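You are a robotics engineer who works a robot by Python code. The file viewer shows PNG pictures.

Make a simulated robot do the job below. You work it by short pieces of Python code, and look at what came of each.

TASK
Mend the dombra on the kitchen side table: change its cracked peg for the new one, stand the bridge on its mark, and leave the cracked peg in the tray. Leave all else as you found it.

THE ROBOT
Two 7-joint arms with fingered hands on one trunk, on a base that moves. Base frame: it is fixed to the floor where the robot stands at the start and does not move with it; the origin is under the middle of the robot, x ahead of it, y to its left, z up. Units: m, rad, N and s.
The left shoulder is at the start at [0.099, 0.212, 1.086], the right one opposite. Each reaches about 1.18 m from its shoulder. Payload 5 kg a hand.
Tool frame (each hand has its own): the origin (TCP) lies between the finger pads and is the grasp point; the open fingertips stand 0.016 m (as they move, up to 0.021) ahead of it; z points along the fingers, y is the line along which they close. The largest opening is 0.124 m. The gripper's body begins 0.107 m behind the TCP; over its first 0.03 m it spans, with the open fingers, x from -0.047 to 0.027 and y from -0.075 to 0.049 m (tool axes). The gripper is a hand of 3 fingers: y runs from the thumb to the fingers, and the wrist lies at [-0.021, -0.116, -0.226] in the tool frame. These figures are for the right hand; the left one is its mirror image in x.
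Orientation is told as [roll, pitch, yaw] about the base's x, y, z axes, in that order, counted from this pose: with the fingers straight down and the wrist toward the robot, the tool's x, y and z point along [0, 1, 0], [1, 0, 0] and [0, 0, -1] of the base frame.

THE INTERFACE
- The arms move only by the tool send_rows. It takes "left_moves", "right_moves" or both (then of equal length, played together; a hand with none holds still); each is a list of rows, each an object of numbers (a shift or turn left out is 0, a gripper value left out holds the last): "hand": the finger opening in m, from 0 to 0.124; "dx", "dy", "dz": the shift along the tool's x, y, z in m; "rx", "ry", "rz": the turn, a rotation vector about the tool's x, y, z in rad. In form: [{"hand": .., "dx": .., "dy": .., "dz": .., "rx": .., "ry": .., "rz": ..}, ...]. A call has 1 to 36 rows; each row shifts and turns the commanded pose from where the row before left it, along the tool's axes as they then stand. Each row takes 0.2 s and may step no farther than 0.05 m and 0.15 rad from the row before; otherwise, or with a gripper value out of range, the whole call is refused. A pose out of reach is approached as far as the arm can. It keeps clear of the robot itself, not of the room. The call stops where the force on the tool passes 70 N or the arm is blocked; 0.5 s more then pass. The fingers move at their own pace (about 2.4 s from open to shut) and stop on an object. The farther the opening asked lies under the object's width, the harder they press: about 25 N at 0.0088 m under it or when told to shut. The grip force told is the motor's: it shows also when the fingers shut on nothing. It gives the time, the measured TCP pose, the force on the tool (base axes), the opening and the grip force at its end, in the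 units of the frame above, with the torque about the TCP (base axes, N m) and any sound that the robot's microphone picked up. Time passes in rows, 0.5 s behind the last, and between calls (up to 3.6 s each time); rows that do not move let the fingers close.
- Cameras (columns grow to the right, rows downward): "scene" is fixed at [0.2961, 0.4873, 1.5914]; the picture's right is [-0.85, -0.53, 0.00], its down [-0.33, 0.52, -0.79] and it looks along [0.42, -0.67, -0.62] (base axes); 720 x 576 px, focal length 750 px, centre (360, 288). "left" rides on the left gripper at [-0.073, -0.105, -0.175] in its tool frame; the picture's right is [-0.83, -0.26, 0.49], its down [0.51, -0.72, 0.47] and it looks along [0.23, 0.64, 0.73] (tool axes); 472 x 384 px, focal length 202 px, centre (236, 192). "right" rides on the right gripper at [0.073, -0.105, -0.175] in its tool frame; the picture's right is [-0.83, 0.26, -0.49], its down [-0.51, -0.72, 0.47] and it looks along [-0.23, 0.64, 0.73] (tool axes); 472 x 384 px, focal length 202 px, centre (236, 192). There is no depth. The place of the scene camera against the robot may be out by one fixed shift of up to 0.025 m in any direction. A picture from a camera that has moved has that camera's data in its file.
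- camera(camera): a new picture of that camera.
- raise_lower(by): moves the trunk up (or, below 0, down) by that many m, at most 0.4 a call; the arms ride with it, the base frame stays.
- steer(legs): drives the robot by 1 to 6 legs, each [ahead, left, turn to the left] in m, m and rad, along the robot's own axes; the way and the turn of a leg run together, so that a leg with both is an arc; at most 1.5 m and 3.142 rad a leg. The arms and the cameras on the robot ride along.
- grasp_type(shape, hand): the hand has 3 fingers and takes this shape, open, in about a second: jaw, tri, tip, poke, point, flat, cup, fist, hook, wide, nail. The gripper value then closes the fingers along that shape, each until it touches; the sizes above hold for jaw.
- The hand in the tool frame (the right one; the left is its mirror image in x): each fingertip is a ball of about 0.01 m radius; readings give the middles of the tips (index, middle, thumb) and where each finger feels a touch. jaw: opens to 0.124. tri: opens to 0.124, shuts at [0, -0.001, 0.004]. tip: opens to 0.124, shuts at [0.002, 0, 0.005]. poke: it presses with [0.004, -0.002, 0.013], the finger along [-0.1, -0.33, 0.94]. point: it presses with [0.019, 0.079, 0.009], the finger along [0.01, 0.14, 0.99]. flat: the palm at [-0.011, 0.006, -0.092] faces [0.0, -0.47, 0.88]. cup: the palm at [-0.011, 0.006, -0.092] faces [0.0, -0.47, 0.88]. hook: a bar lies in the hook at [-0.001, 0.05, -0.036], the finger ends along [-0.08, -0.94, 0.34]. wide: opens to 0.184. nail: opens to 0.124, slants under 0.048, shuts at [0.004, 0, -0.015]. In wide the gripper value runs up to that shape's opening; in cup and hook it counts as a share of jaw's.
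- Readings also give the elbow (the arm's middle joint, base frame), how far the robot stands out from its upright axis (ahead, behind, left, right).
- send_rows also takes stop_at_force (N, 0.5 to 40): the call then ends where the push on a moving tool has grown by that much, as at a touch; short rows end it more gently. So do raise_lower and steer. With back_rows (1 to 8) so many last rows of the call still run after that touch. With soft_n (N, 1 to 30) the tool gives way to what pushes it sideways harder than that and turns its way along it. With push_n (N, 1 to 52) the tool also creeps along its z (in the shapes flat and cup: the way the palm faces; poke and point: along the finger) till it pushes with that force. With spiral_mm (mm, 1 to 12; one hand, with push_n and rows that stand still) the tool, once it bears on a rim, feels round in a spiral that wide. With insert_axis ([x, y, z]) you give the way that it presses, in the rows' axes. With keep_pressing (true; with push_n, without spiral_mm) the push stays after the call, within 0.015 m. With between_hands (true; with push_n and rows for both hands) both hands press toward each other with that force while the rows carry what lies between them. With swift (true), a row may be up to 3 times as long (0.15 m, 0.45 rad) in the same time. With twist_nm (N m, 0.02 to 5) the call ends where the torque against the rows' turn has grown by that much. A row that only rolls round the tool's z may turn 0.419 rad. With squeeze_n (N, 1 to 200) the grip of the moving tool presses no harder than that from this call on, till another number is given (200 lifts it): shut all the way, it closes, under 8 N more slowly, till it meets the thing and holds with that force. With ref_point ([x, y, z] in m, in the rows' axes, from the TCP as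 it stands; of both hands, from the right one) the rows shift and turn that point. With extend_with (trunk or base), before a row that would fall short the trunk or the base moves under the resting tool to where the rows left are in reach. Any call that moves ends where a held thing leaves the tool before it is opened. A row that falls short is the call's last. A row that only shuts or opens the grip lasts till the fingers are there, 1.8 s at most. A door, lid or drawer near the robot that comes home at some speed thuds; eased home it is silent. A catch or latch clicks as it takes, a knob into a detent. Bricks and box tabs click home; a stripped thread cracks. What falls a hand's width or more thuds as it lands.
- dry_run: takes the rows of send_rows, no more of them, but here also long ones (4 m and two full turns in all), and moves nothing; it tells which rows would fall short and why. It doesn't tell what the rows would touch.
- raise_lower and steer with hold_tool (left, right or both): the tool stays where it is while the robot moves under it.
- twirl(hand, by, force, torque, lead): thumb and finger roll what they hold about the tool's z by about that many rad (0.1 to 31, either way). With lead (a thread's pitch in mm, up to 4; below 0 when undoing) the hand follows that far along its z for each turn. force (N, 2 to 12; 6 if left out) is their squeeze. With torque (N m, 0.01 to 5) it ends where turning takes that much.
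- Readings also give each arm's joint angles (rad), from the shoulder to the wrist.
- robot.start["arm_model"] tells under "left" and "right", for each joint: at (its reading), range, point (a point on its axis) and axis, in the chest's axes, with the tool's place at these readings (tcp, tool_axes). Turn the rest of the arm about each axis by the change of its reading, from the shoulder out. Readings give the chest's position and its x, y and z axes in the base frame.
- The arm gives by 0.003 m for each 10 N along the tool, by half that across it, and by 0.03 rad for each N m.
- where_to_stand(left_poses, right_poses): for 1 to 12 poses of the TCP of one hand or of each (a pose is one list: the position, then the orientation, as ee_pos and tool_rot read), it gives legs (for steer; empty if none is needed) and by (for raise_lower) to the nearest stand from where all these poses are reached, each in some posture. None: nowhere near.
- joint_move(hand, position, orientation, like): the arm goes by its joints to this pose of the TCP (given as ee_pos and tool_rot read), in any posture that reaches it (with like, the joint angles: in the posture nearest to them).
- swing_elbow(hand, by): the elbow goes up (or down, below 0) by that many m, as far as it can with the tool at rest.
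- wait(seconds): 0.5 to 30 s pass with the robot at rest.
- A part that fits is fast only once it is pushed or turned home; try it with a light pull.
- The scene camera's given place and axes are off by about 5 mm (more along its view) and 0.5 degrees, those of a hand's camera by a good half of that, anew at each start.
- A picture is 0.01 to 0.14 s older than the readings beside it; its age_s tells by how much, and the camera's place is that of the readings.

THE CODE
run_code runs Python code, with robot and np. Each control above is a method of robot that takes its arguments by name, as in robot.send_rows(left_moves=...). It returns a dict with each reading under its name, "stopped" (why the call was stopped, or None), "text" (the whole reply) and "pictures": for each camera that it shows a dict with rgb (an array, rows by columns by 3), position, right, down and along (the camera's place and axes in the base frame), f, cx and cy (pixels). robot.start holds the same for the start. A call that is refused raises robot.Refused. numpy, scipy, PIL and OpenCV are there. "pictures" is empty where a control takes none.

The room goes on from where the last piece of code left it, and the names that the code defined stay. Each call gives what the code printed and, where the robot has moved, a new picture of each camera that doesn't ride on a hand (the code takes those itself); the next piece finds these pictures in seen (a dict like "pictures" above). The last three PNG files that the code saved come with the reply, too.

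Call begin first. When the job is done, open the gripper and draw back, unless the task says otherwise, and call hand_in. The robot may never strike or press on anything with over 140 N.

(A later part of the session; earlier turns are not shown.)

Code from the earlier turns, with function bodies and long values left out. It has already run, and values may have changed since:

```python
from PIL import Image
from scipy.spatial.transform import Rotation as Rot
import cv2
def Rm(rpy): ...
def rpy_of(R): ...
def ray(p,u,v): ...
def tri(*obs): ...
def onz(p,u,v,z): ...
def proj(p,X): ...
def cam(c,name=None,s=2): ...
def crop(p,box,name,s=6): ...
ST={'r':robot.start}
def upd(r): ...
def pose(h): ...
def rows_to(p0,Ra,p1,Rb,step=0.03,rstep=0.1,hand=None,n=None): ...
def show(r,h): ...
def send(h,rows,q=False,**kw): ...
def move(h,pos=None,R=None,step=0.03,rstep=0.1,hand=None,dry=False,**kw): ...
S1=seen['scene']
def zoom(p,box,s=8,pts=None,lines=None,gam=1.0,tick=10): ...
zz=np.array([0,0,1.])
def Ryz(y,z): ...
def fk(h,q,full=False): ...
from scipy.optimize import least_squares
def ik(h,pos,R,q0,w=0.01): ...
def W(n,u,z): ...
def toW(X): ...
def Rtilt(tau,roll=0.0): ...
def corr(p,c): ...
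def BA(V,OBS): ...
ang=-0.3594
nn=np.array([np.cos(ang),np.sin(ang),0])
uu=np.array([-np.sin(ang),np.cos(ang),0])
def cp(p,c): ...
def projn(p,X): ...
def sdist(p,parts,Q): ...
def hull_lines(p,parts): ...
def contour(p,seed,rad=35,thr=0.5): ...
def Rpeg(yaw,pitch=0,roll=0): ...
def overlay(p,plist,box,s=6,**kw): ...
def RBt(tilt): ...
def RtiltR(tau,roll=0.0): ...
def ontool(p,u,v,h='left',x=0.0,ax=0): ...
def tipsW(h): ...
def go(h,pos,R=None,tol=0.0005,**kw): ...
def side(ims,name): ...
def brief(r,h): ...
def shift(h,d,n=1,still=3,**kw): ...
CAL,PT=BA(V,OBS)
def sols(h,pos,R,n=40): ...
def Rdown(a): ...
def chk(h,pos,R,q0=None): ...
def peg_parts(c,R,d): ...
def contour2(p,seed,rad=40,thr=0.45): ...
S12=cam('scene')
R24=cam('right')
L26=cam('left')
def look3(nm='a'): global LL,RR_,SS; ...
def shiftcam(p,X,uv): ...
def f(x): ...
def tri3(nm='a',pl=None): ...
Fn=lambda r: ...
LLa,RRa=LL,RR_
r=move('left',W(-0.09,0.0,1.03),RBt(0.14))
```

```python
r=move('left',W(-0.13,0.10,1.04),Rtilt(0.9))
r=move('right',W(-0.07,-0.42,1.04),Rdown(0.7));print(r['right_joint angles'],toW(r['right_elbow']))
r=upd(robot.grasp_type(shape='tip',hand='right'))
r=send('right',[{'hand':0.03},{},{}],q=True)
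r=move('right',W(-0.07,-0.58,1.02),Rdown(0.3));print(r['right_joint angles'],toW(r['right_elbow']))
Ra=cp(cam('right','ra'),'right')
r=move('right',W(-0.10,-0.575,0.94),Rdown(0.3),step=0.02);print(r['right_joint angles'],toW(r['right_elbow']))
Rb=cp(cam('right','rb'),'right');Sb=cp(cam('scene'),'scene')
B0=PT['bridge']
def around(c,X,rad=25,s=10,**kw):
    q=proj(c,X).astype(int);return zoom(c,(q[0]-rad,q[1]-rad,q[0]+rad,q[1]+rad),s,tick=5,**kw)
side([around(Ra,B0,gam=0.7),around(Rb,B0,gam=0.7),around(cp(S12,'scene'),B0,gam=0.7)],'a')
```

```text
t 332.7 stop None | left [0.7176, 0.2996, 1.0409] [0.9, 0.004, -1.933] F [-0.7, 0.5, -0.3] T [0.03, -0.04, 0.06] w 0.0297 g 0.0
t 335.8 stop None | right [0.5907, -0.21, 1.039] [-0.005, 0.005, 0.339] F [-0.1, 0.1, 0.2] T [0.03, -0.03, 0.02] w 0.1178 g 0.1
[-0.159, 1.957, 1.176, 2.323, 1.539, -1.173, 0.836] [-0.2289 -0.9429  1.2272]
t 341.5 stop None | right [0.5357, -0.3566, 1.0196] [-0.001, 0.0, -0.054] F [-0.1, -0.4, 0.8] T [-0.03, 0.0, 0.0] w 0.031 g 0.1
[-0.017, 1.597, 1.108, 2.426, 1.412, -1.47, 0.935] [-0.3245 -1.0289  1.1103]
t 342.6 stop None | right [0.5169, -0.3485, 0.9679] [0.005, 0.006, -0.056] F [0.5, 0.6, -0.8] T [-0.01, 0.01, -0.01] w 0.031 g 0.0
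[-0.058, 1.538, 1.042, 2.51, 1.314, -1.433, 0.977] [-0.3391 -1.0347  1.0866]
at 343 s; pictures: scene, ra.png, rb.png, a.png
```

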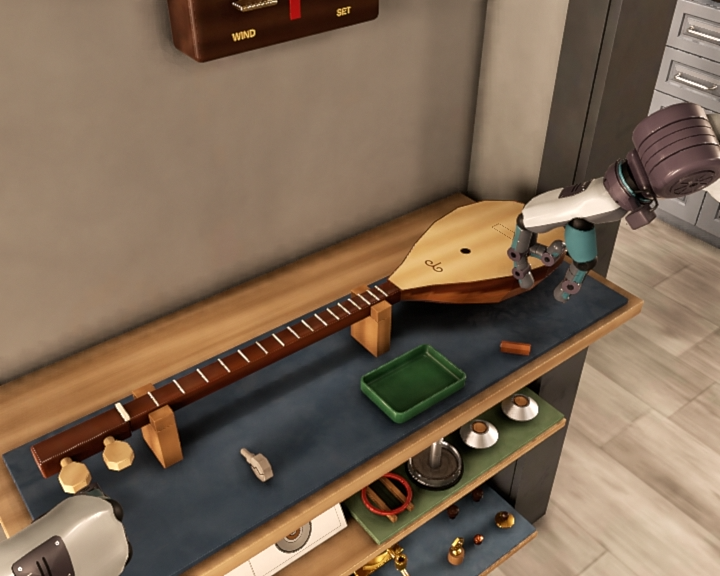

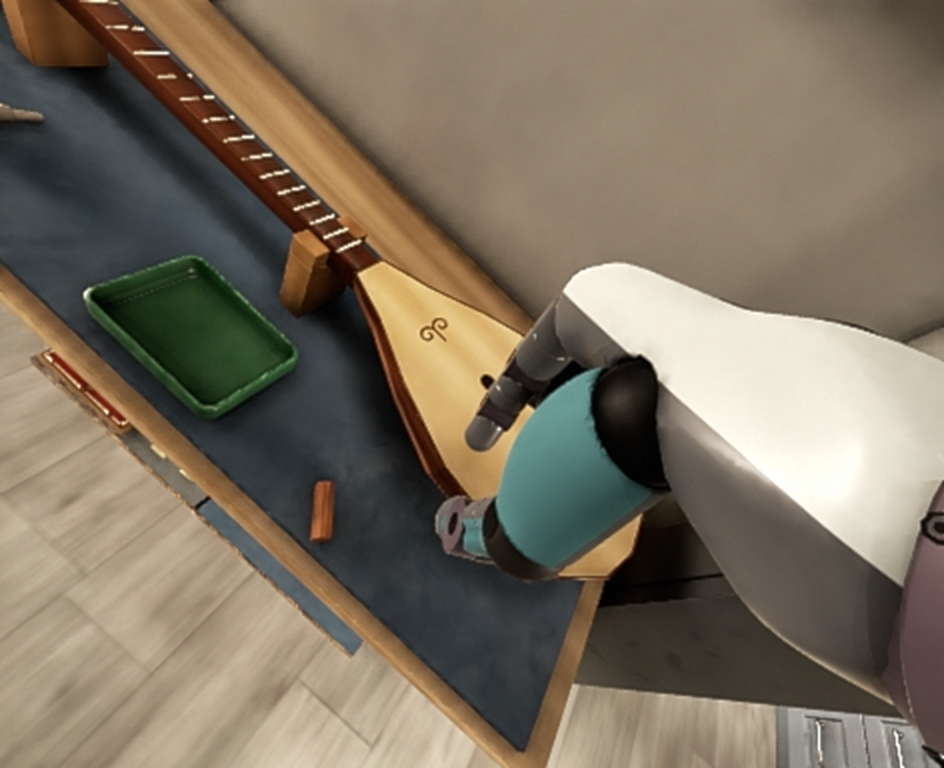

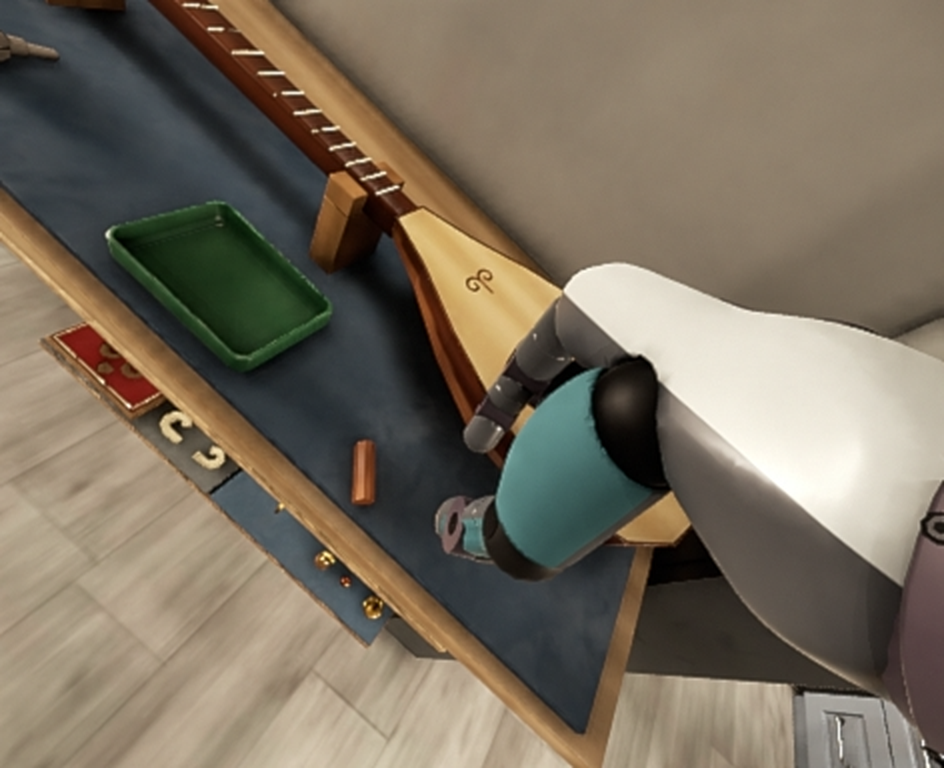

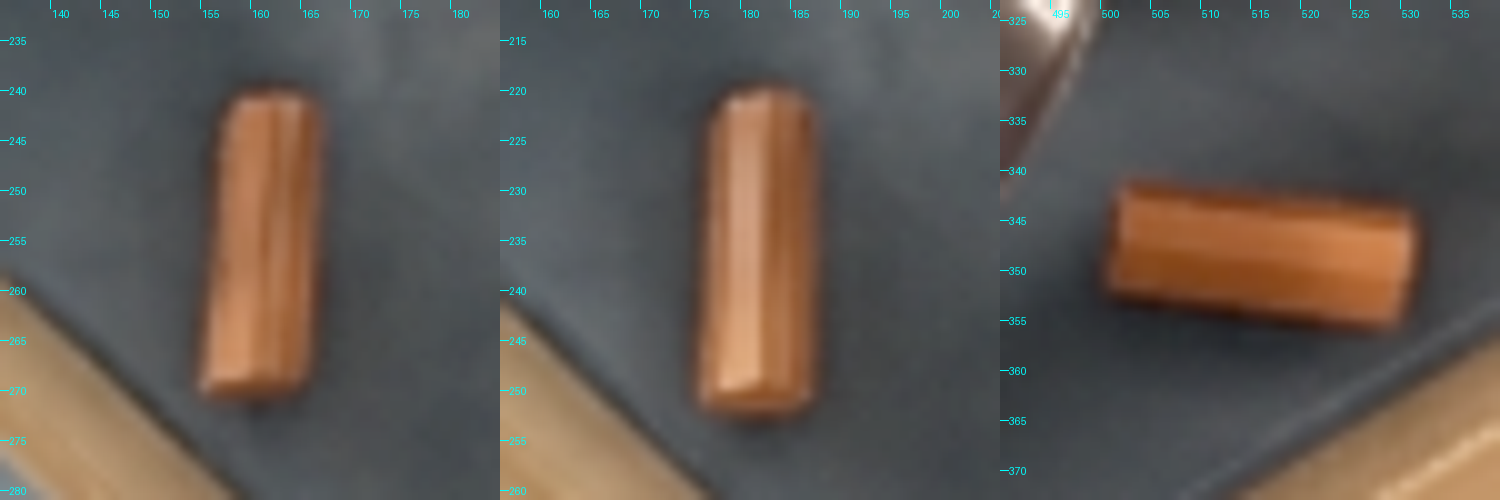

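```python
e1=tri((Ra,161.7,241),(Rb,182,221),(cp(S12,'scene'),501.3,347));e2=tri((Ra,160,270),(Rb,181.5,250.5),(cp(S12,'scene'),530.6,349.8))
print(toW(e1[0]),e1[1],toW(e2[0]),e2[1]);d=toW(e1[0])-toW(e2[0]);print(np.linalg.norm(d),np.arctan2(d[1],d[0]))
r=move('right',W(-0.07,-0.56,1.02),Rdown(0.3))
r=upd(robot.raise_lower(by=0.14));print(r['text'])
```

```text
[-0.0783 -0.5206  0.8785] [0.0011, 0.0006, 0.0016] [-0.1087 -0.5484  0.8791] [0.0006, 0.0007, 0.0008]
0.04119902911477409 0.7407543070448508
t 343.5 stop None | right [0.5421, -0.3417, 1.0216] [-0.004, 0.001, -0.064] F [0.4, 0.3, 0.4] T [0.01, -0.01, 0.02] w 0.031 g 0.1
time_s: 345.7
left_ee_pos: [0.7172, 0.299, 1.1779]
left_tool_rot: [0.902, 0.002, -1.934]
left_force: [-0.3, -0.3, -0.4]
left_wrist_torque: [-0.03, -0.02, -0.05]
left_width: 0.0297
left_gripper_force: 0.0
left_shape: tip
left_fingertips: [[-0.0019, 0.0247, 0.0052], [0.012, -0.0045, -0.0572], [-0.0005, -0.0264, 0.0041]]
left_joint angles: [1.269, 0.906, -0.148, 1.887, 1.78, -1.433, -1.564]
left_elbow: [0.3106, 0.5855, 1.0266]
right_ee_pos: [0.5439, -0.341, 1.1586]
right_tool_rot: [0.0, -0.002, -0.065]
right_force: [-0.4, 0.1, -0.9]
right_wrist_torque: [0.01, -0.05, 0.03]
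right_width: 0.031
right_gripper_force: 0.0
right_shape: tip
right_fingertips: [[0.0006, 0.0248, 0.0057], [-0.0134, -0.0049, -0.0576], [0.0003, -0.0258, 0.003]]
right_joint angles: [0.351, 1.78, 0.513, 2.375, 1.436, -1.292, 1.011]
right_elbow: [0.1243, -0.676, 1.3333]
trunk travel left (down, up): [-0.415, 0.148]
robot x, y, heading: [0.001, -0.001, 0.001]
stands out: [0.749, 0.266, 0.678, 0.765]
chest position: [0.059, 0.0005, 1.2298]
chest axes: [[0.8773, -0.0001, -0.48], [0.0001, 1.0, 0.0], [0.48, 0.0, 0.8773]]
at 346 s; pictures: scene
```

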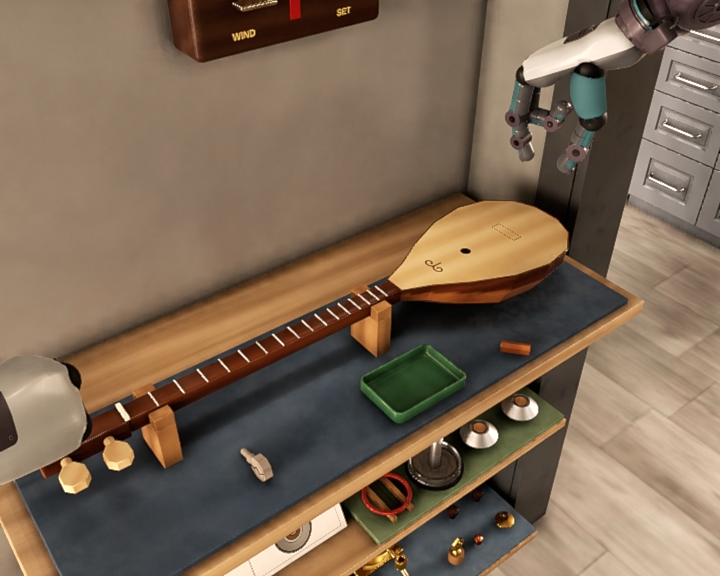

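```python
BC=W(-0.0935,-0.5345,0.878);ba=0.741
def dirW(a): return np.cos(a)*nn+np.sin(a)*uu
def RH_(h,tau): return Ryz(dirW(h+np.pi/2),np.sin(tau)*dirW(h)-np.cos(tau)*zz)
Rv=RH_(0.55,1.0);camp=BC-0.125*dirW(ba);camp[2]=0.968
Pv=camp-Rv@np.array([0.073,-0.105,-0.175]);print(toW(Pv))
fake=dict(position=camp,right=Rv@np.array([-0.83,0.26,-0.49]),down=Rv@np.array([-0.51,-0.72,0.47]),along=Rv@np.array([-0.23,0.64,0.73]),f=202.4,cx=236,cy=192)
print(proj(fake,BC));chk('right',Pv,Rv)
for t in ([-.037,-.065,-.159],[.031,-.065,-.159],[.031,.05,-.11],[-.037,.05,-.11],[.012,.05,-.03],[-.025,.05,-.03],[0,0,0.017]): print(toW(Pv+Rv@np.array(t)))
move('right',Pv+0.1*zz,Rv,dry=True)
```

```text
[-0.0814 -0.4318  0.9349]
[111.72133675 272.85969659]
right [-0.0814 -0.4318  0.9349] [-0.35  1.75  0.38  2.39  0.23 -0.07 -0.11] 0.0 elb [-0.29 -1.01  1.26] wr [-0.17 -0.62  1.07]
[-0.1445 -0.5467  1.0519]
[-0.1758 -0.5659  0.9947]
[-0.2008 -0.4463  0.9682]
[-0.1694 -0.4271  1.0254]
[-0.1346 -0.4057  0.941 ]
[-0.1176 -0.3953  0.9721]
[-0.0692 -0.4243  0.9257]
right hand would fall short: row 7, 8, 9, 10, 12 (row 7: joint 4 at its end (1 is at the shoulder); short by 0.005 m and 0.052 rad; another posture of the arm reaches the last pose; with extend_with the robot looks for a place from which the rows are in reach)
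right fingertips at the last pose, as now bent (base frame): [[0.573, -0.19, 1.034], [0.535, -0.228, 1.079], [0.581, -0.241, 1.036]]
at 346 s; pictures: scene
```

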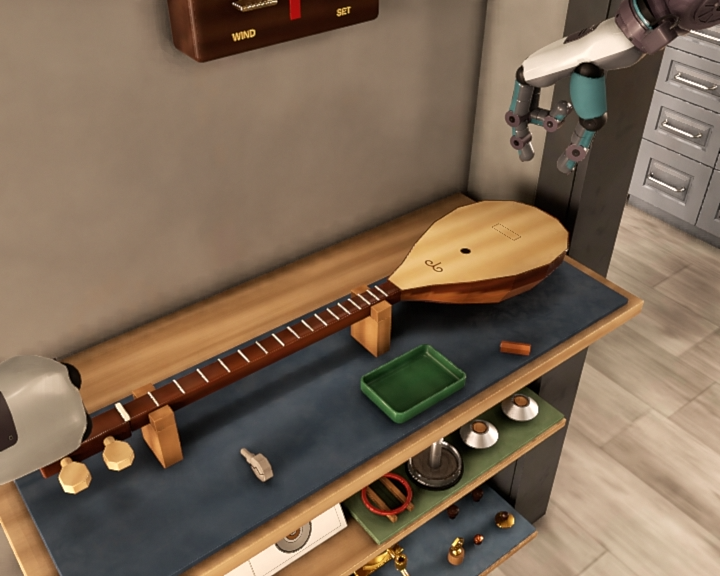

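```python
Rv=RH_(0.35,1.0);Pv=camp-Rv@np.array([0.073,-0.105,-0.175]);print(toW(Pv));chk('right',Pv,Rv)
r=move('right',W(-0.04,-0.47,1.02),Rdown(1.0));print(r['right_joint angles'],toW(r['right_elbow']))
move('right',Pv+0.05*zz,Rv,dry=True)
r=move('right',Pv+0.05*zz,Rv,rstep=0.07);print(r['right_joint angles'],toW(r['right_elbow']),toW(r['right_ee_pos']))
Rc=cp(cam('right','rc'),'right')
around(Rc,BC,35,10,gam=0.7).save('a.png')
```

```text
[-0.0463 -0.4562  0.9349]
right [-0.0463 -0.4562  0.9349] [-0.39  1.72  0.43  2.4   0.03 -0.24  0.16] 0.001 elb [-0.3  -1.01  1.25] wr [-0.17 -0.63  1.07]
t 347.9 stop None | right [0.5986, -0.2648, 1.0214] [-0.005, -0.003, 0.639] F [-0.2, -0.3, -0.4] T [0.0, 0.0, -0.03] w 0.031 g 0.0
[-0.079, 1.965, 0.496, 2.246, 1.543, -0.654, 0.342] [-0.2724 -0.9654  1.3686]
every row is in reach
right fingertips at the last pose, as now bent (base frame): [[0.604, -0.227, 0.983], [0.56, -0.257, 1.028], [0.603, -0.278, 0.985]]
t 352.1 stop None | right [0.5995, -0.2512, 0.986] [-0.996, -0.003, 1.566] F [-0.6, -0.2, 0.5] T [0.04, 0.03, 0.0] w 0.031 g 0.0
[-0.117, 1.684, 0.304, 2.428, 0.579, -0.258, -0.312] [-0.3235 -1.0243  1.2542] [-0.0465 -0.4567  0.986 ]
at 352 s; pictures: scene, rc.png, a.png
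```

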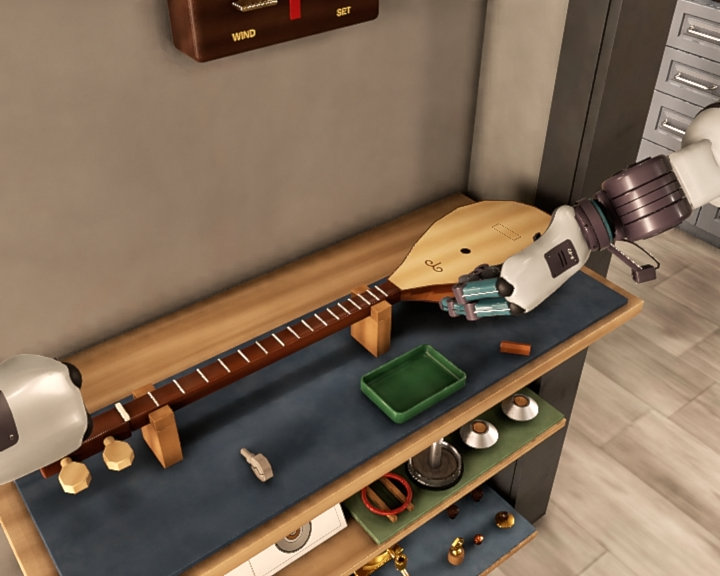

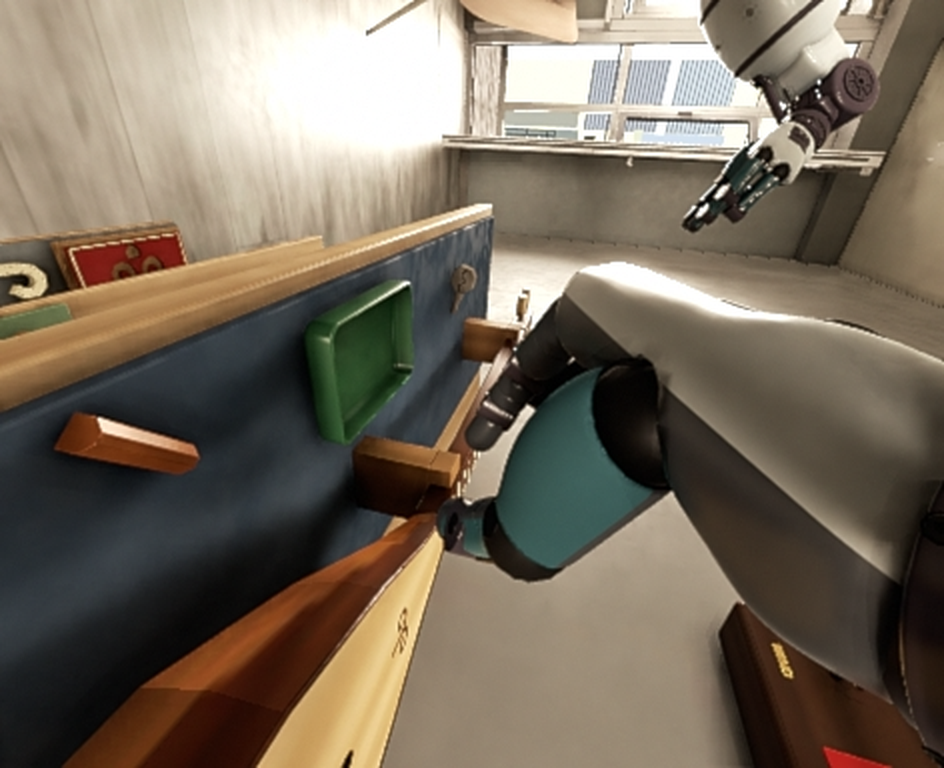

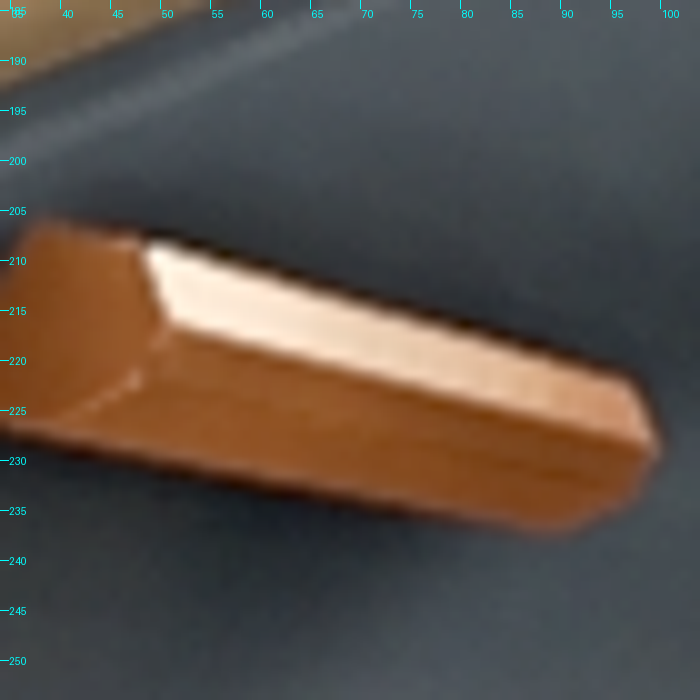

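```python
bax=dirW(ba);bsd=dirW(ba+np.pi/2)
def onplane(p,u,v,X,nrm):
    o,d=ray(p,u,v);return o+d*((X-o)@nrm)/(d@nrm)
E=BC-0.0205*bax
for uv in [(38,205.7),(48.3,208),(51,216.3),(47.5,222.3),(38,227),(27.3,224.5)]:
    X=onplane(Rc,*uv,E,bax);print(uv,round((X-BC)@bsd,4),round(X[2],4))
E2=BC+0.0205*bax
for uv in [(97.3,221.7),(100,229),(96.5,234),(89.5,237.5)]:
    X=onplane(Rc,*uv,E2,bax);print(uv,round((X-BC)@bsd,4),round(X[2],4))
def rect(p,X0,ex,ey,w,h,res=0.0001,gam=0.8):
    xs=np.arange(-w/2,w/2,res);ys=np.arange(h/2,-h/2,-res);G=X0+xs[None,:,None]*ex+ys[:,None,None]*ey
    q=projn(p,G.reshape(-1,3)).reshape(len(ys),len(xs),2).astype(np.float32)-0.5
    a=cv2.remap(p['rgb'],q[...,0],q[...,1],cv2.INTER_CUBIC);return Image.fromarray((255*(a/255.)**gam).astype(np.uint8))
side([rect(Rc,E,-bsd,zz,0.04,0.04,0.00007),zoom(Rc,(15,190,115,250),10,gam=0.7)],'a')
```

```text
(38, 205.7) 0.0036 0.8745
(48.3, 208) 0.0037 0.8828
(51, 216.3) -0.0007 0.8878
(47.5, 222.3) -0.0045 0.8875
(38, 227) -0.0084 0.8827
(27.3, 224.5) -0.0086 0.8744
(97.3, 221.7) 0.0034 0.8815
(100, 229) -0.0015 0.8867
(96.5, 234) -0.0058 0.8856
(89.5, 237.5) -0.0096 0.8809
at 352 s; pictures: a.png
```

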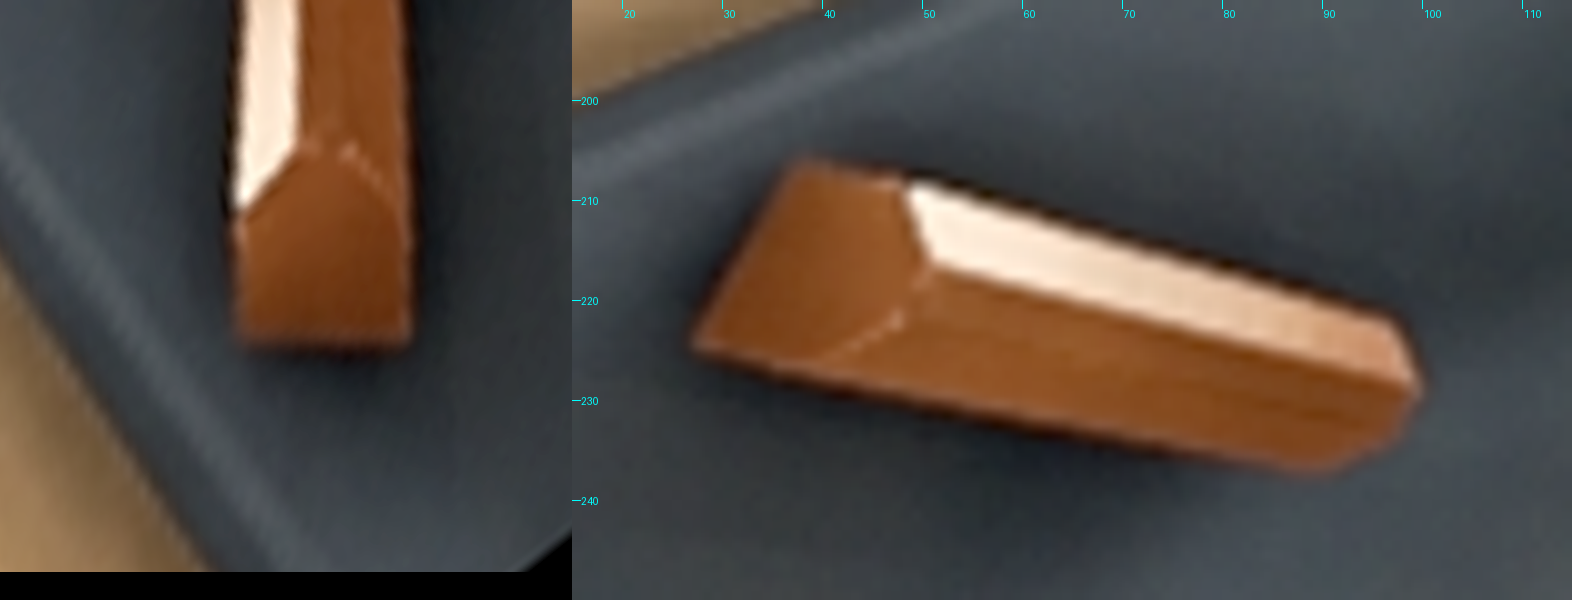

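```python
r=move('right',W(-0.04,-0.50,1.03),Rdown(0.9),rstep=0.08);print(r['right_joint angles'],toW(r['right_elbow']))
r=upd(robot.grasp_type(shape='nail',hand='right'))
r=send('right',[{'hand':0.047},{},{},{},{}],q=True);print(r['right_fingertips'],r['right_width'])
r=move('right',W(0.03,-0.665,1.01),Rdown(0.0));print(r['right_joint angles'],toW(r['right_elbow']),toW(r['right_ee_pos']))
Rd=cp(cam('right','rd'),'right')
r=move('right',W(-0.06,-0.56,1.0),Rdown(0.74));print(r['right_joint angles'],toW(r['right_elbow']),toW(r['right_ee_pos']))
Re=cp(cam('right'),'right');Se=cp(cam('scene'),'scene')
M0=PT['mark'];Sc=cp(seen['scene'],'scene')
side([around(Rd,M0,28,10),around(Re,M0,28,10),around(Sc,M0,28,10)],'a')
```

```text
t 356.1 stop None | right [0.5911, -0.2947, 1.0306] [0.002, 0.0, 0.54] F [-0.6, 0.5, 0.7] T [-0.01, -0.05, 0.0] w 0.031 g 0.1
[-0.028, 1.861, 0.49, 2.262, 1.491, -0.756, 0.401] [-0.2951 -0.99    1.3375]
[[0.0037, 0.0326, -0.0132], [-0.0134, -0.0049, -0.0576], [0.0025, -0.0352, -0.0158]] 0.0479
t 361.9 stop None | right [0.598, -0.4732, 1.0092] [0.006, 0.004, -0.365] F [0.0, 0.3, 0.0] T [-0.01, 0.03, 0.0] w 0.0479 g 0.1
[0.14, 1.555, 0.403, 2.224, 1.031, -1.283, 1.086] [-0.3518 -1.0415  1.2161] [ 0.0302 -0.665   1.0092]
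t 364.0 stop None | right [0.5492, -0.3423, 1.0007] [-0.008, 0.007, 0.384] F [0.0, 1.1, 0.3] T [-0.04, -0.03, 0.01] w 0.0479 g 0.0
[0.145, 1.58, 0.363, 2.351, 1.299, -0.993, 0.48] [-0.3473 -1.04    1.2244] [-0.0615 -0.5597  1.0007]
at 364 s; pictures: scene, rd.png, a.png
```

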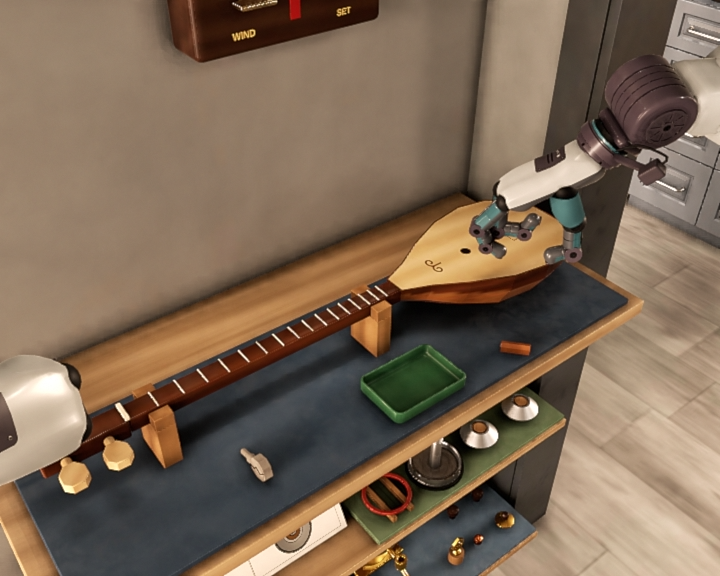

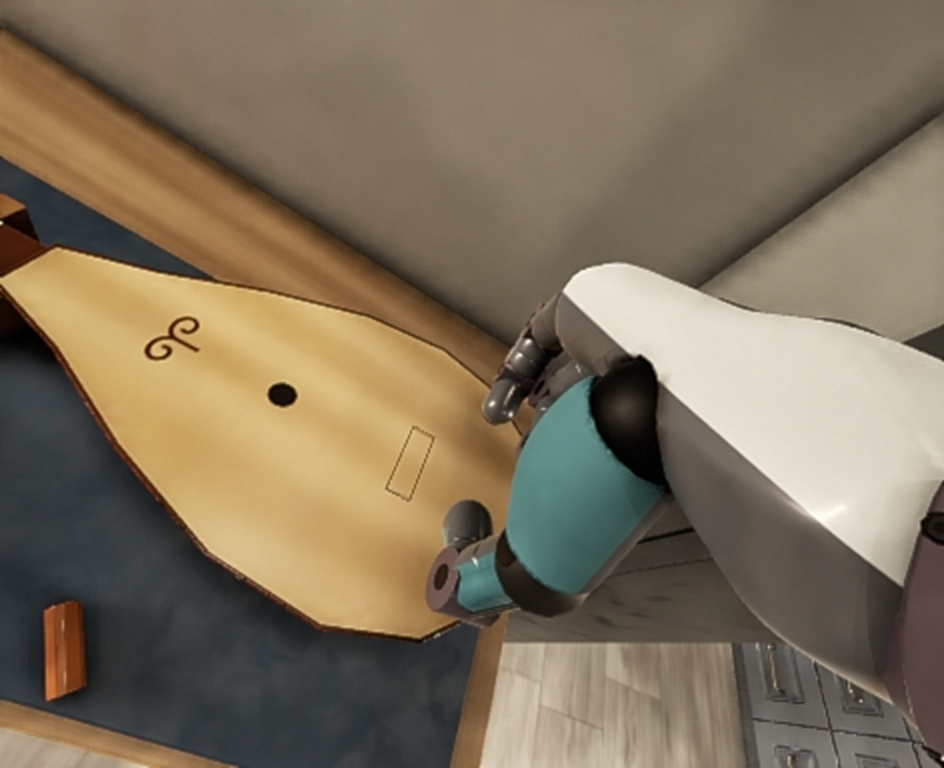

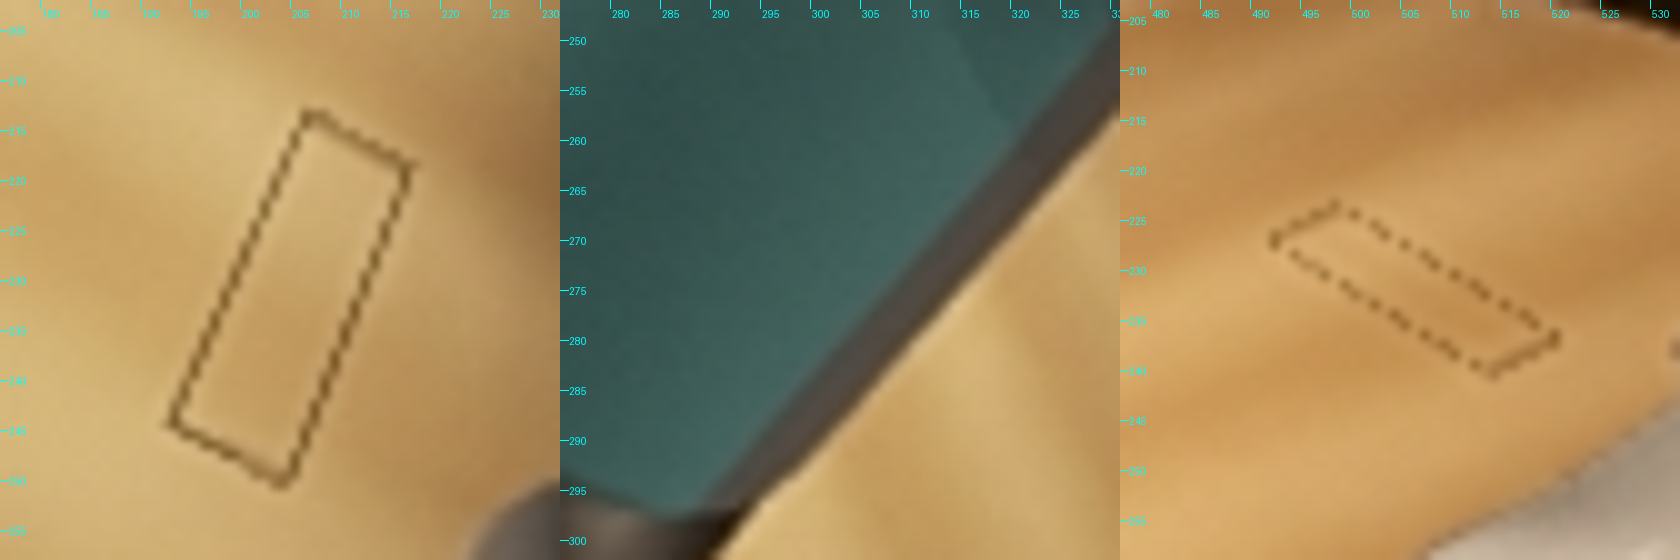

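```python
cr=[(206.8,213.2),(217.2,218.3),(204.6,250.7),(193,244.4)];cs_=[(492,227),(498.7,223.3),(521,236.8),(514.2,240.5)]
MC=[]
for a,b in zip(cr,cs_):
    X,e=tri((Rd,*a),(Sc,*b));MC.append(X);print(toW(X),e,toW(onz(Rd,*a,0.959)),toW(onz(Sc,*b,0.959)))
MC=np.array(MC);MK=MC.mean(0);dm=toW(MC[0])+toW(MC[1])-toW(MC[2])-toW(MC[3]);ma=np.arctan2(dm[1],dm[0]);print(toW(MK),ma,np.linalg.norm(dm)/2)
def bridge_pts(c,a,L=0.042,w=0.012,h1=0.0085,h=0.0135,t=0.004,R=None):
    sec=[(w/2,0),(w/2,h1),(t/2,h),(-t/2,h),(-w/2,h1),(-w/2,0)]
    P=np.array([[s*L/2,y,z] for s in(1,-1) for y,z in sec])
    return P@(Rpeg(ang+a) if R is None else R).T+c
Rc_=Rc
vs=[]
for c in [Ra,Rb,Rd,Re,Sc,Rc]:
    try: vs.append((c,contour2(c,proj(c,BC),44,0.4)))
    except Exception as ex: print(ex)
def f(x): return np.concatenate([sdist(p,[bridge_pts(x[:3],x[3],x[4],x[5],h=x[6])],Q) for p,Q in vs])
s=least_squares(f,np.r_[BC[:2],0.8712,ba,0.042,0.012,0.0135],loss='soft_l1',f_scale=0.5,x_scale=0.001);xb=s.x
print(toW(xb[:3]),xb[3:].round(4),np.std(s.fun))
bp=bridge_pts(xb[:3],xb[3],xb[4],xb[5],h=xb[6])
side([around(c,BC,28,6,lines=hull_lines(c,[bp]),gam=0.7) for c,_ in vs[1:]],'a')
```

```text
[ 0.0653 -0.6365  0.9588] [0.0001, 0.0001] [ 0.0652 -0.6364  0.959 ] [ 0.0649 -0.6362  0.959 ]
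[ 0.066 -0.652  0.959] [0.0001, 0.0001] [ 0.0659 -0.6521  0.959 ] [ 0.0661 -0.6521  0.959 ]
[ 0.0189 -0.6519  0.9591] [0.0003, 0.0003] [ 0.0187 -0.652   0.959 ] [ 0.0193 -0.6518  0.959 ]
[ 0.019  -0.6364  0.9589] [0.0003, 0.0003] [ 0.0192 -0.6362  0.959 ] [ 0.0185 -0.6363  0.959 ]
[ 0.0423 -0.6442  0.959 ] -0.002141324350270018 0.046700214132271385
[-0.0925 -0.5359  0.8737] [0.7414 0.0409 0.0141 0.0129] 1.0808707175093566
at 364 s; pictures: a.png
```

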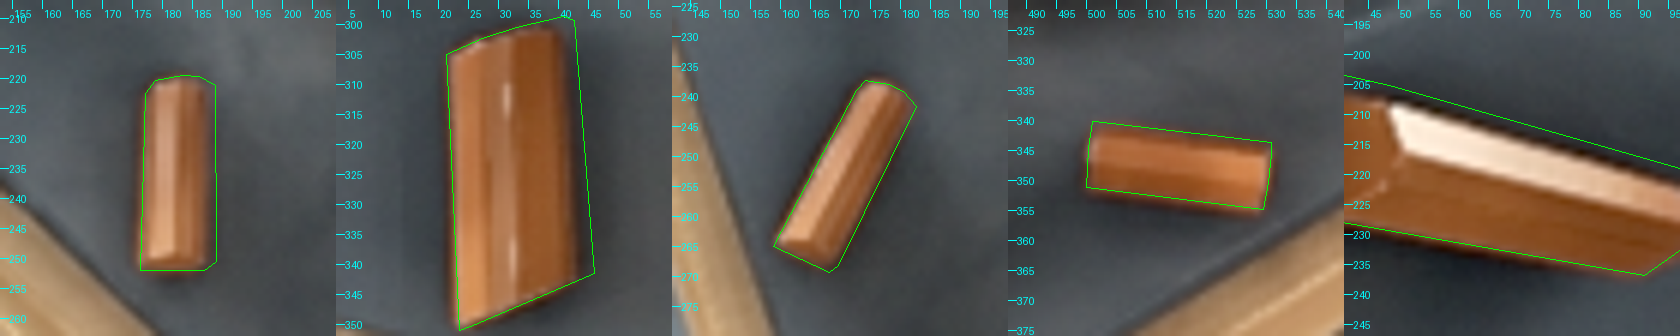

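```python
BB=W(-0.0932,-0.5352,0.8712)
RG=Rdown(0.741)@Rot.from_rotvec([-0.025,0,0]).as_matrix()
tgt=BB+0.011*zz-RG@np.array([0.0035,-0.001,-0.015]);print(toW(tgt));chk('right',tgt,RG)
r=move('right',tgt+0.10*zz,RG)
move('right',tgt,RG,dry=True)
r=go('right',tgt+0.022*zz,RG,step=0.012,stop_at_force=5,tol=0.001);print(r['right_joint angles'])
Rf=cp(cam('right'),'right');Sf=cp(cam('scene'),'scene')
bp=bridge_pts(BB,0.741)
side([around(c,BC,40,8,lines=hull_lines(c,[bp]),gam=0.7,pts=tipsW('right')) for c in (Rf,Sf)],'a')
```

```text
[-0.0898 -0.5369  0.8672]
right [-0.0898 -0.5369  0.8672] [-0.27  1.7   0.35  2.38  0.8  -0.69  0.86] 0.0 elb [-0.31 -1.02  1.25] wr [-0.16 -0.63  1.09]
t 364.8 stop None | right [0.5301, -0.3104, 0.967] [0.004, -0.023, 0.378] F [0.4, -0.6, 0.0] T [0.03, 0.01, 0.0] w 0.0479 g 0.0
every row is in reach
right fingertips at the last pose, as now bent (base frame): [[0.561, -0.297, 0.882], [0.531, -0.327, 0.924], [0.498, -0.323, 0.882]]
right W [-0.09   -0.5361  0.8895] t 369.8 stop None | right [0.5308, -0.3102, 0.8895] [0.004, -0.026, 0.38] F [0.1, 0.2, 0.6] T [0.01, 0.03, 0.03] w 0.0478 g 0.1
[-0.068, 1.698, 0.229, 2.402, 0.888, -0.717, 0.817]
at 370 s; pictures: scene, a.png
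```

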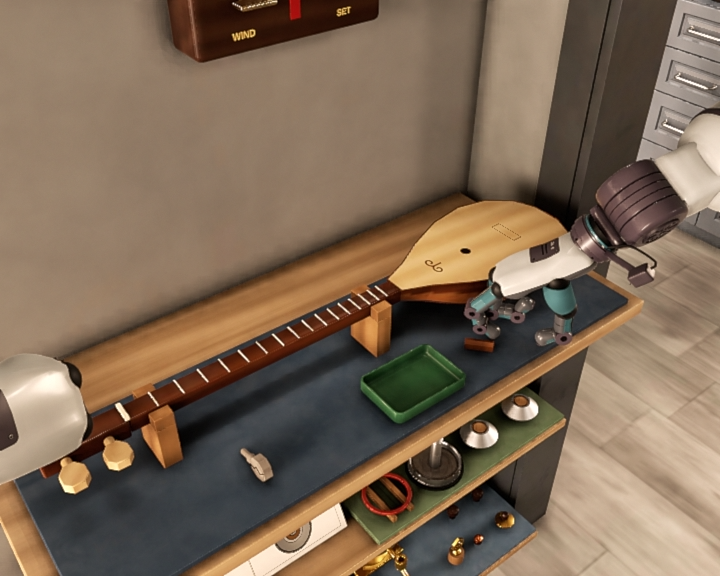

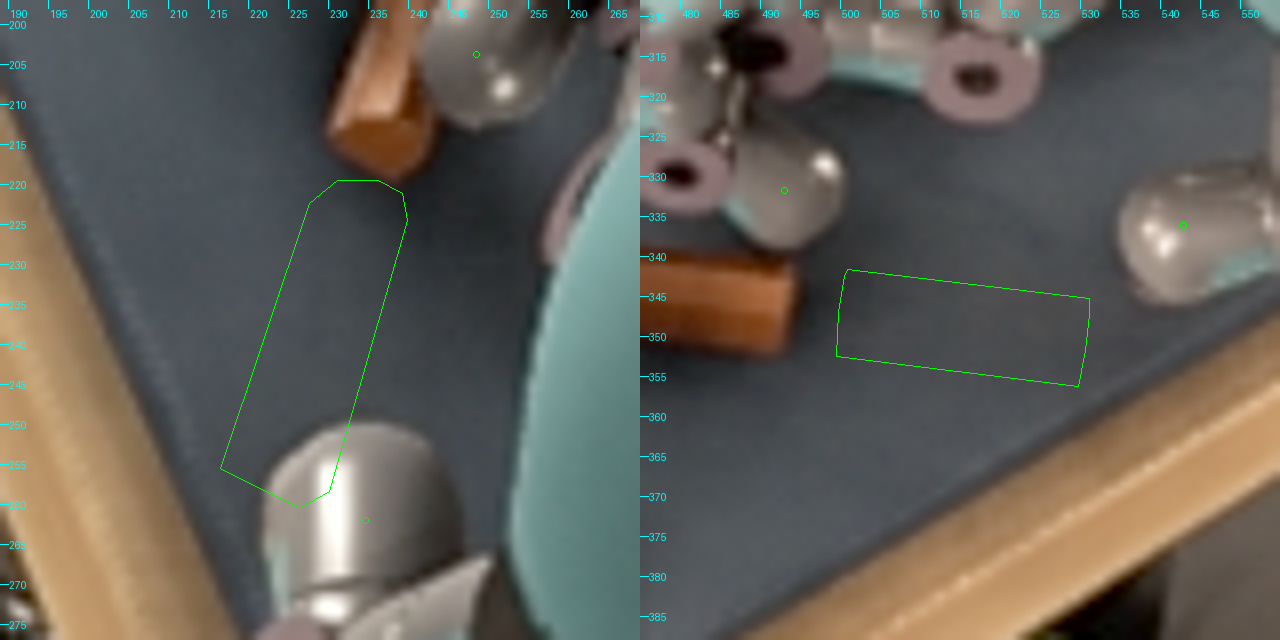

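```python
print(ST['r']['text'])
r=shift('right',0.07*zz,7,still=2);print(r['right_joint angles'],r['chest position'])
Rg=cp(cam('right','rg'),'right');Sg=cp(cam('scene'),'scene')
side([zoom(Se,(400,290,560,400),5,gam=0.7),zoom(Sg,(400,290,560,400),5,gam=0.7)],'a')
```

```text
time_s: 369.8
left_ee_pos: [0.717, 0.2981, 1.1796]
left_tool_rot: [0.903, 0.003, -1.933]
left_force: [-0.6, 0.2, 0.3]
left_wrist_torque: [-0.01, 0.0, 0.0]
left_width: 0.0297
left_gripper_force: 0.1
left_shape: tip
left_fingertips: [[-0.0019, 0.0247, 0.0052], [0.012, -0.0045, -0.0572], [-0.0005, -0.0264, 0.0041]]
left_joint angles: [1.288, 0.908, -0.148, 1.887, 1.782, -1.44, -1.553]
left_elbow: [0.3117, 0.5846, 1.0263]
right_ee_pos: [0.5308, -0.3102, 0.8895]
right_tool_rot: [0.004, -0.026, 0.38]
right_force: [0.1, 0.2, 0.6]
right_wrist_torque: [0.01, 0.03, 0.03]
right_width: 0.0478
right_gripper_force: 0.1
right_shape: nail
right_fingertips: [[0.0037, 0.0326, -0.0132], [-0.0134, -0.0049, -0.0576], [0.0025, -0.0354, -0.0168]]
right_joint angles: [-0.068, 1.698, 0.229, 2.402, 0.888, -0.717, 0.817]
right_elbow: [0.1437, -0.6852, 1.2552]
right joints allow a turn about the tool's z of: [2.094, -0.349]
trunk travel left (down, up): [-0.41, 0.153]
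robot x, y, heading: [0.0009, -0.001, 0.001]
stands out: [0.748, 0.268, 0.679, 0.772]
chest position: [0.059, -0.0006, 1.2255]
chest axes: [[0.8746, 0.0001, -0.4848], [0.0, 1.0, 0.0002], [0.4848, -0.0002, 0.8746]]
t 371.7 None W [-0.0872 -0.5359  0.9591] Fnuz [ 0.1 -0.4  0.8] Tnuz [ 0.02 -0.05 -0.02] w 0.0478 g 0.1 None []
[0.148, 1.6, 0.25, 2.429, 1.129, -0.901, 0.641] [0.0591, -0.0005, 1.2255]
at 372 s; pictures: scene, rg.png, a.png
```

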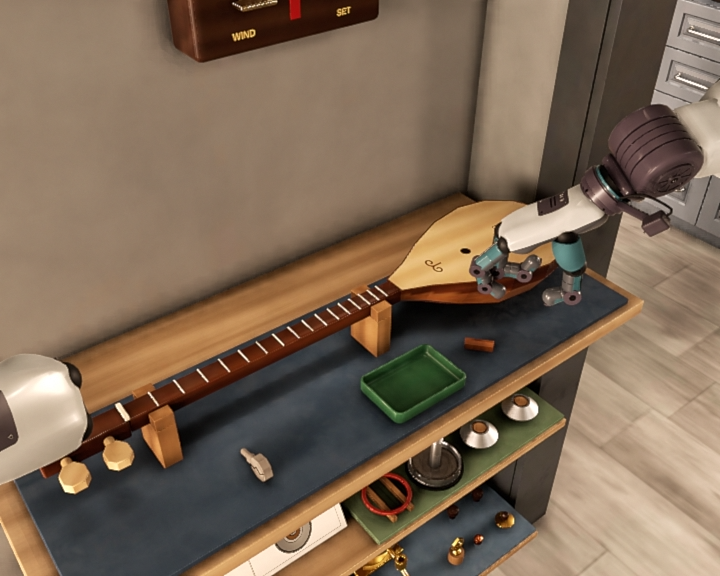

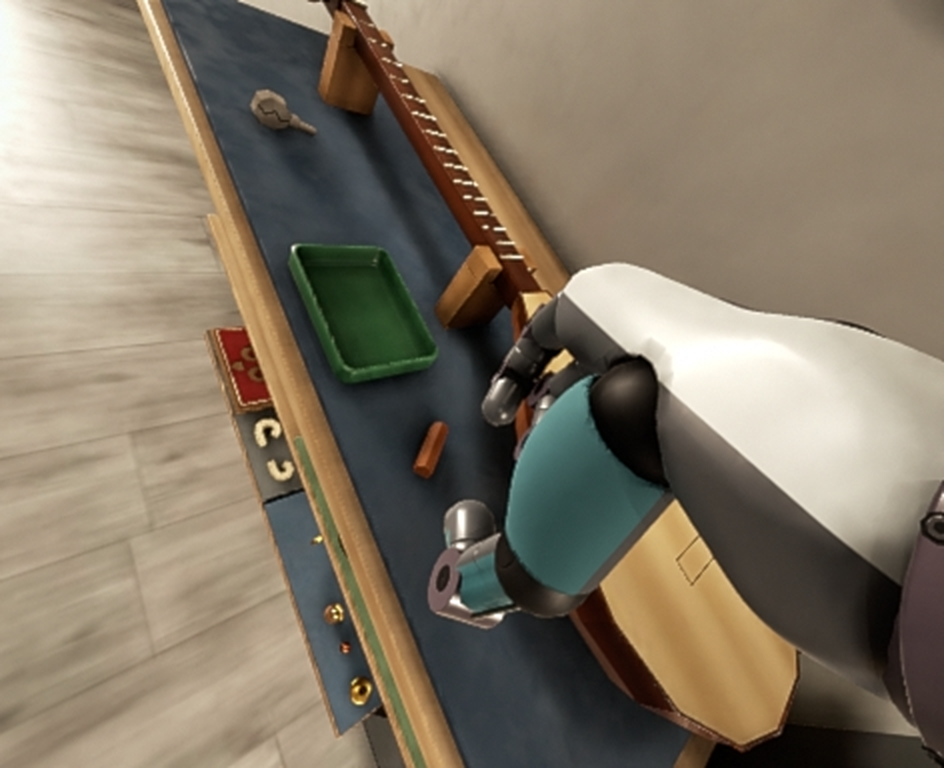

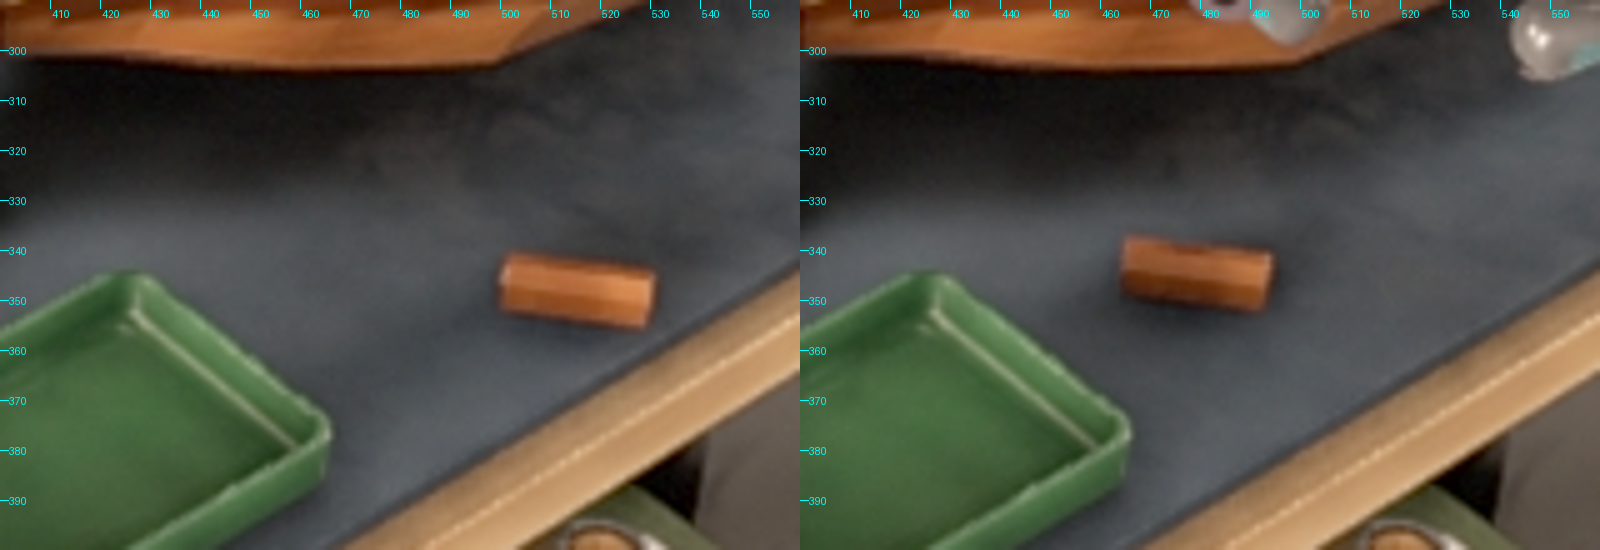

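```python
g=tri((Rg,215.5,225),(Sg,479.3,344.7));print(toW(g[0]),g[1])
def fitbridge(cams,g0,a0,z=None):
    vs=[(c,contour2(c,proj(c,g0+0.007*zz),30,0.4)) for c in cams]
    def f(x): return np.concatenate([sdist(p,[bridge_pts(x[:3],x[3])],Q) for p,Q in vs]+[[(x[2]-z)/0.0001]])
    s=least_squares(f,np.r_[g0,a0],loss='soft_l1',f_scale=0.5,x_scale=0.001);print(toW(s.x[:3]),s.x[3].round(3),np.std(s.fun).round(2));return s.x
xb=fitbridge([Rg,Sg],np.r_[g[0][:2],0.8712],0.741,0.8712)
bp=bridge_pts(xb[:3],xb[3])
side([around(c,xb[:3],28,8,lines=hull_lines(c,[bp]),gam=0.7) for c in (Rg,Sg)],'a')
for uv in [(0,283),(60,365),(115,445),(205,555),(315,630)]: print('edge',toW(onz(Rd,uv[0]/2,uv[1]/2,0.959)))
for uv in [(402,290),(450,286),(515,276),(549,262)]: print('edgeS',toW(onz(Sc,*uv,0.959)))
for uv in [(378,357),(391,349)]: print('rest',toW(onz(Sc,*uv,0.871)))
```

```text
[-0.0557 -0.5012  0.8764] [0.0005, 0.0005]
[-0.0553 -0.5012  0.8712] 0.737 0.49
edge [ 0.0264 -0.4264  0.959 ]
edge [ 0.0039 -0.4719  0.959 ]
edge [-0.0181 -0.5134  0.959 ]
edge [-0.0446 -0.5728  0.959 ]
edge [-0.056  -0.6321  0.959 ]
edgeS [ 0.0274 -0.4238  0.959 ]
edgeS [-0.0058 -0.4826  0.959 ]
edgeS [-0.0439 -0.5715  0.959 ]
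edgeS [-0.0501 -0.6357  0.959 ]
rest [ 0.015  -0.3741  0.871 ]
rest [ 0.0168 -0.3992  0.871 ]
at 372 s; pictures: a.png
```

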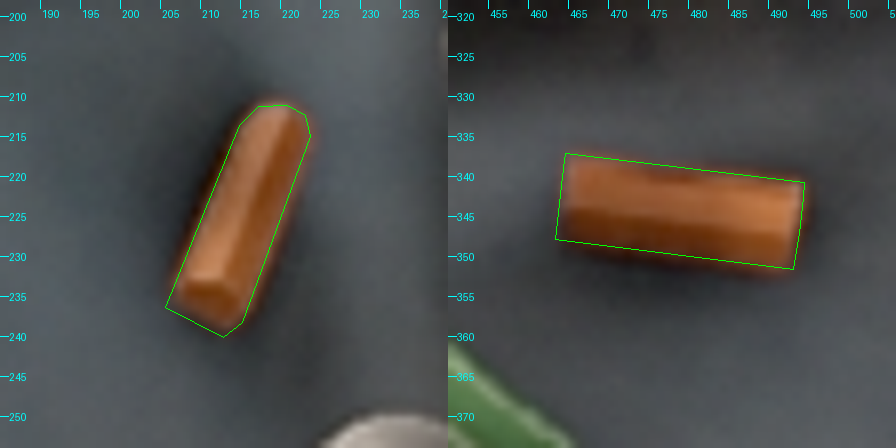

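```python
Rcam_t={h:None for h in('left','right')}
pr=cam('right');P,R=pose('right');A=np.array([pr['right'],pr['down'],pr['along']]).T;Acr=R.T@A;pcr=R.T@(pr['position']-P)
def toolpose_from(pic):
    A=np.array([pic['right'],pic['down'],pic['along']]).T;R=A@np.linalg.inv(Acr);return pic['position']-R@pcr,R
Ph,Rh=toolpose_from(R24);c=cp(L26,'left')
for nm,uv in dict(DIP=(267.7,222),PIP=(294.5,237),prox=(297,298),midDIP=(246,271)).items():
    o,d=ray(c,*uv);o=Rh.T@(o-Ph);d=Rh.T@d;x=0.015 if nm!='midDIP' else -0.002;print(nm,(o+d*(x-o[0])/d[0]).round(4))
T=[tri((Rg,218.5,178),(Sg,427,344.5)),tri((Rg,172,188),(Sg,466,376))]
for t in T: print('tray',toW(t[0]),t[1])
print('tray floor corner',toW(onz(Sg,427,353,0.874)))
zoom(Rg,(140,110,270,250),7,gam=0.7).save('a.png')
```

```text
DIP [ 0.015   0.0386 -0.0195]
PIP [ 0.015   0.0559 -0.0444]
prox [ 0.015   0.0384 -0.0882]
midDIP [-0.002  -0.0037 -0.048 ]
tray [-0.0209 -0.4318  0.8901] [0.0009, 0.0009]
tray [-0.0999 -0.4326  0.888 ] [0.001, 0.001]
tray floor corner [-0.0226 -0.4321  0.874 ]
at 372 s; pictures: a.png
```

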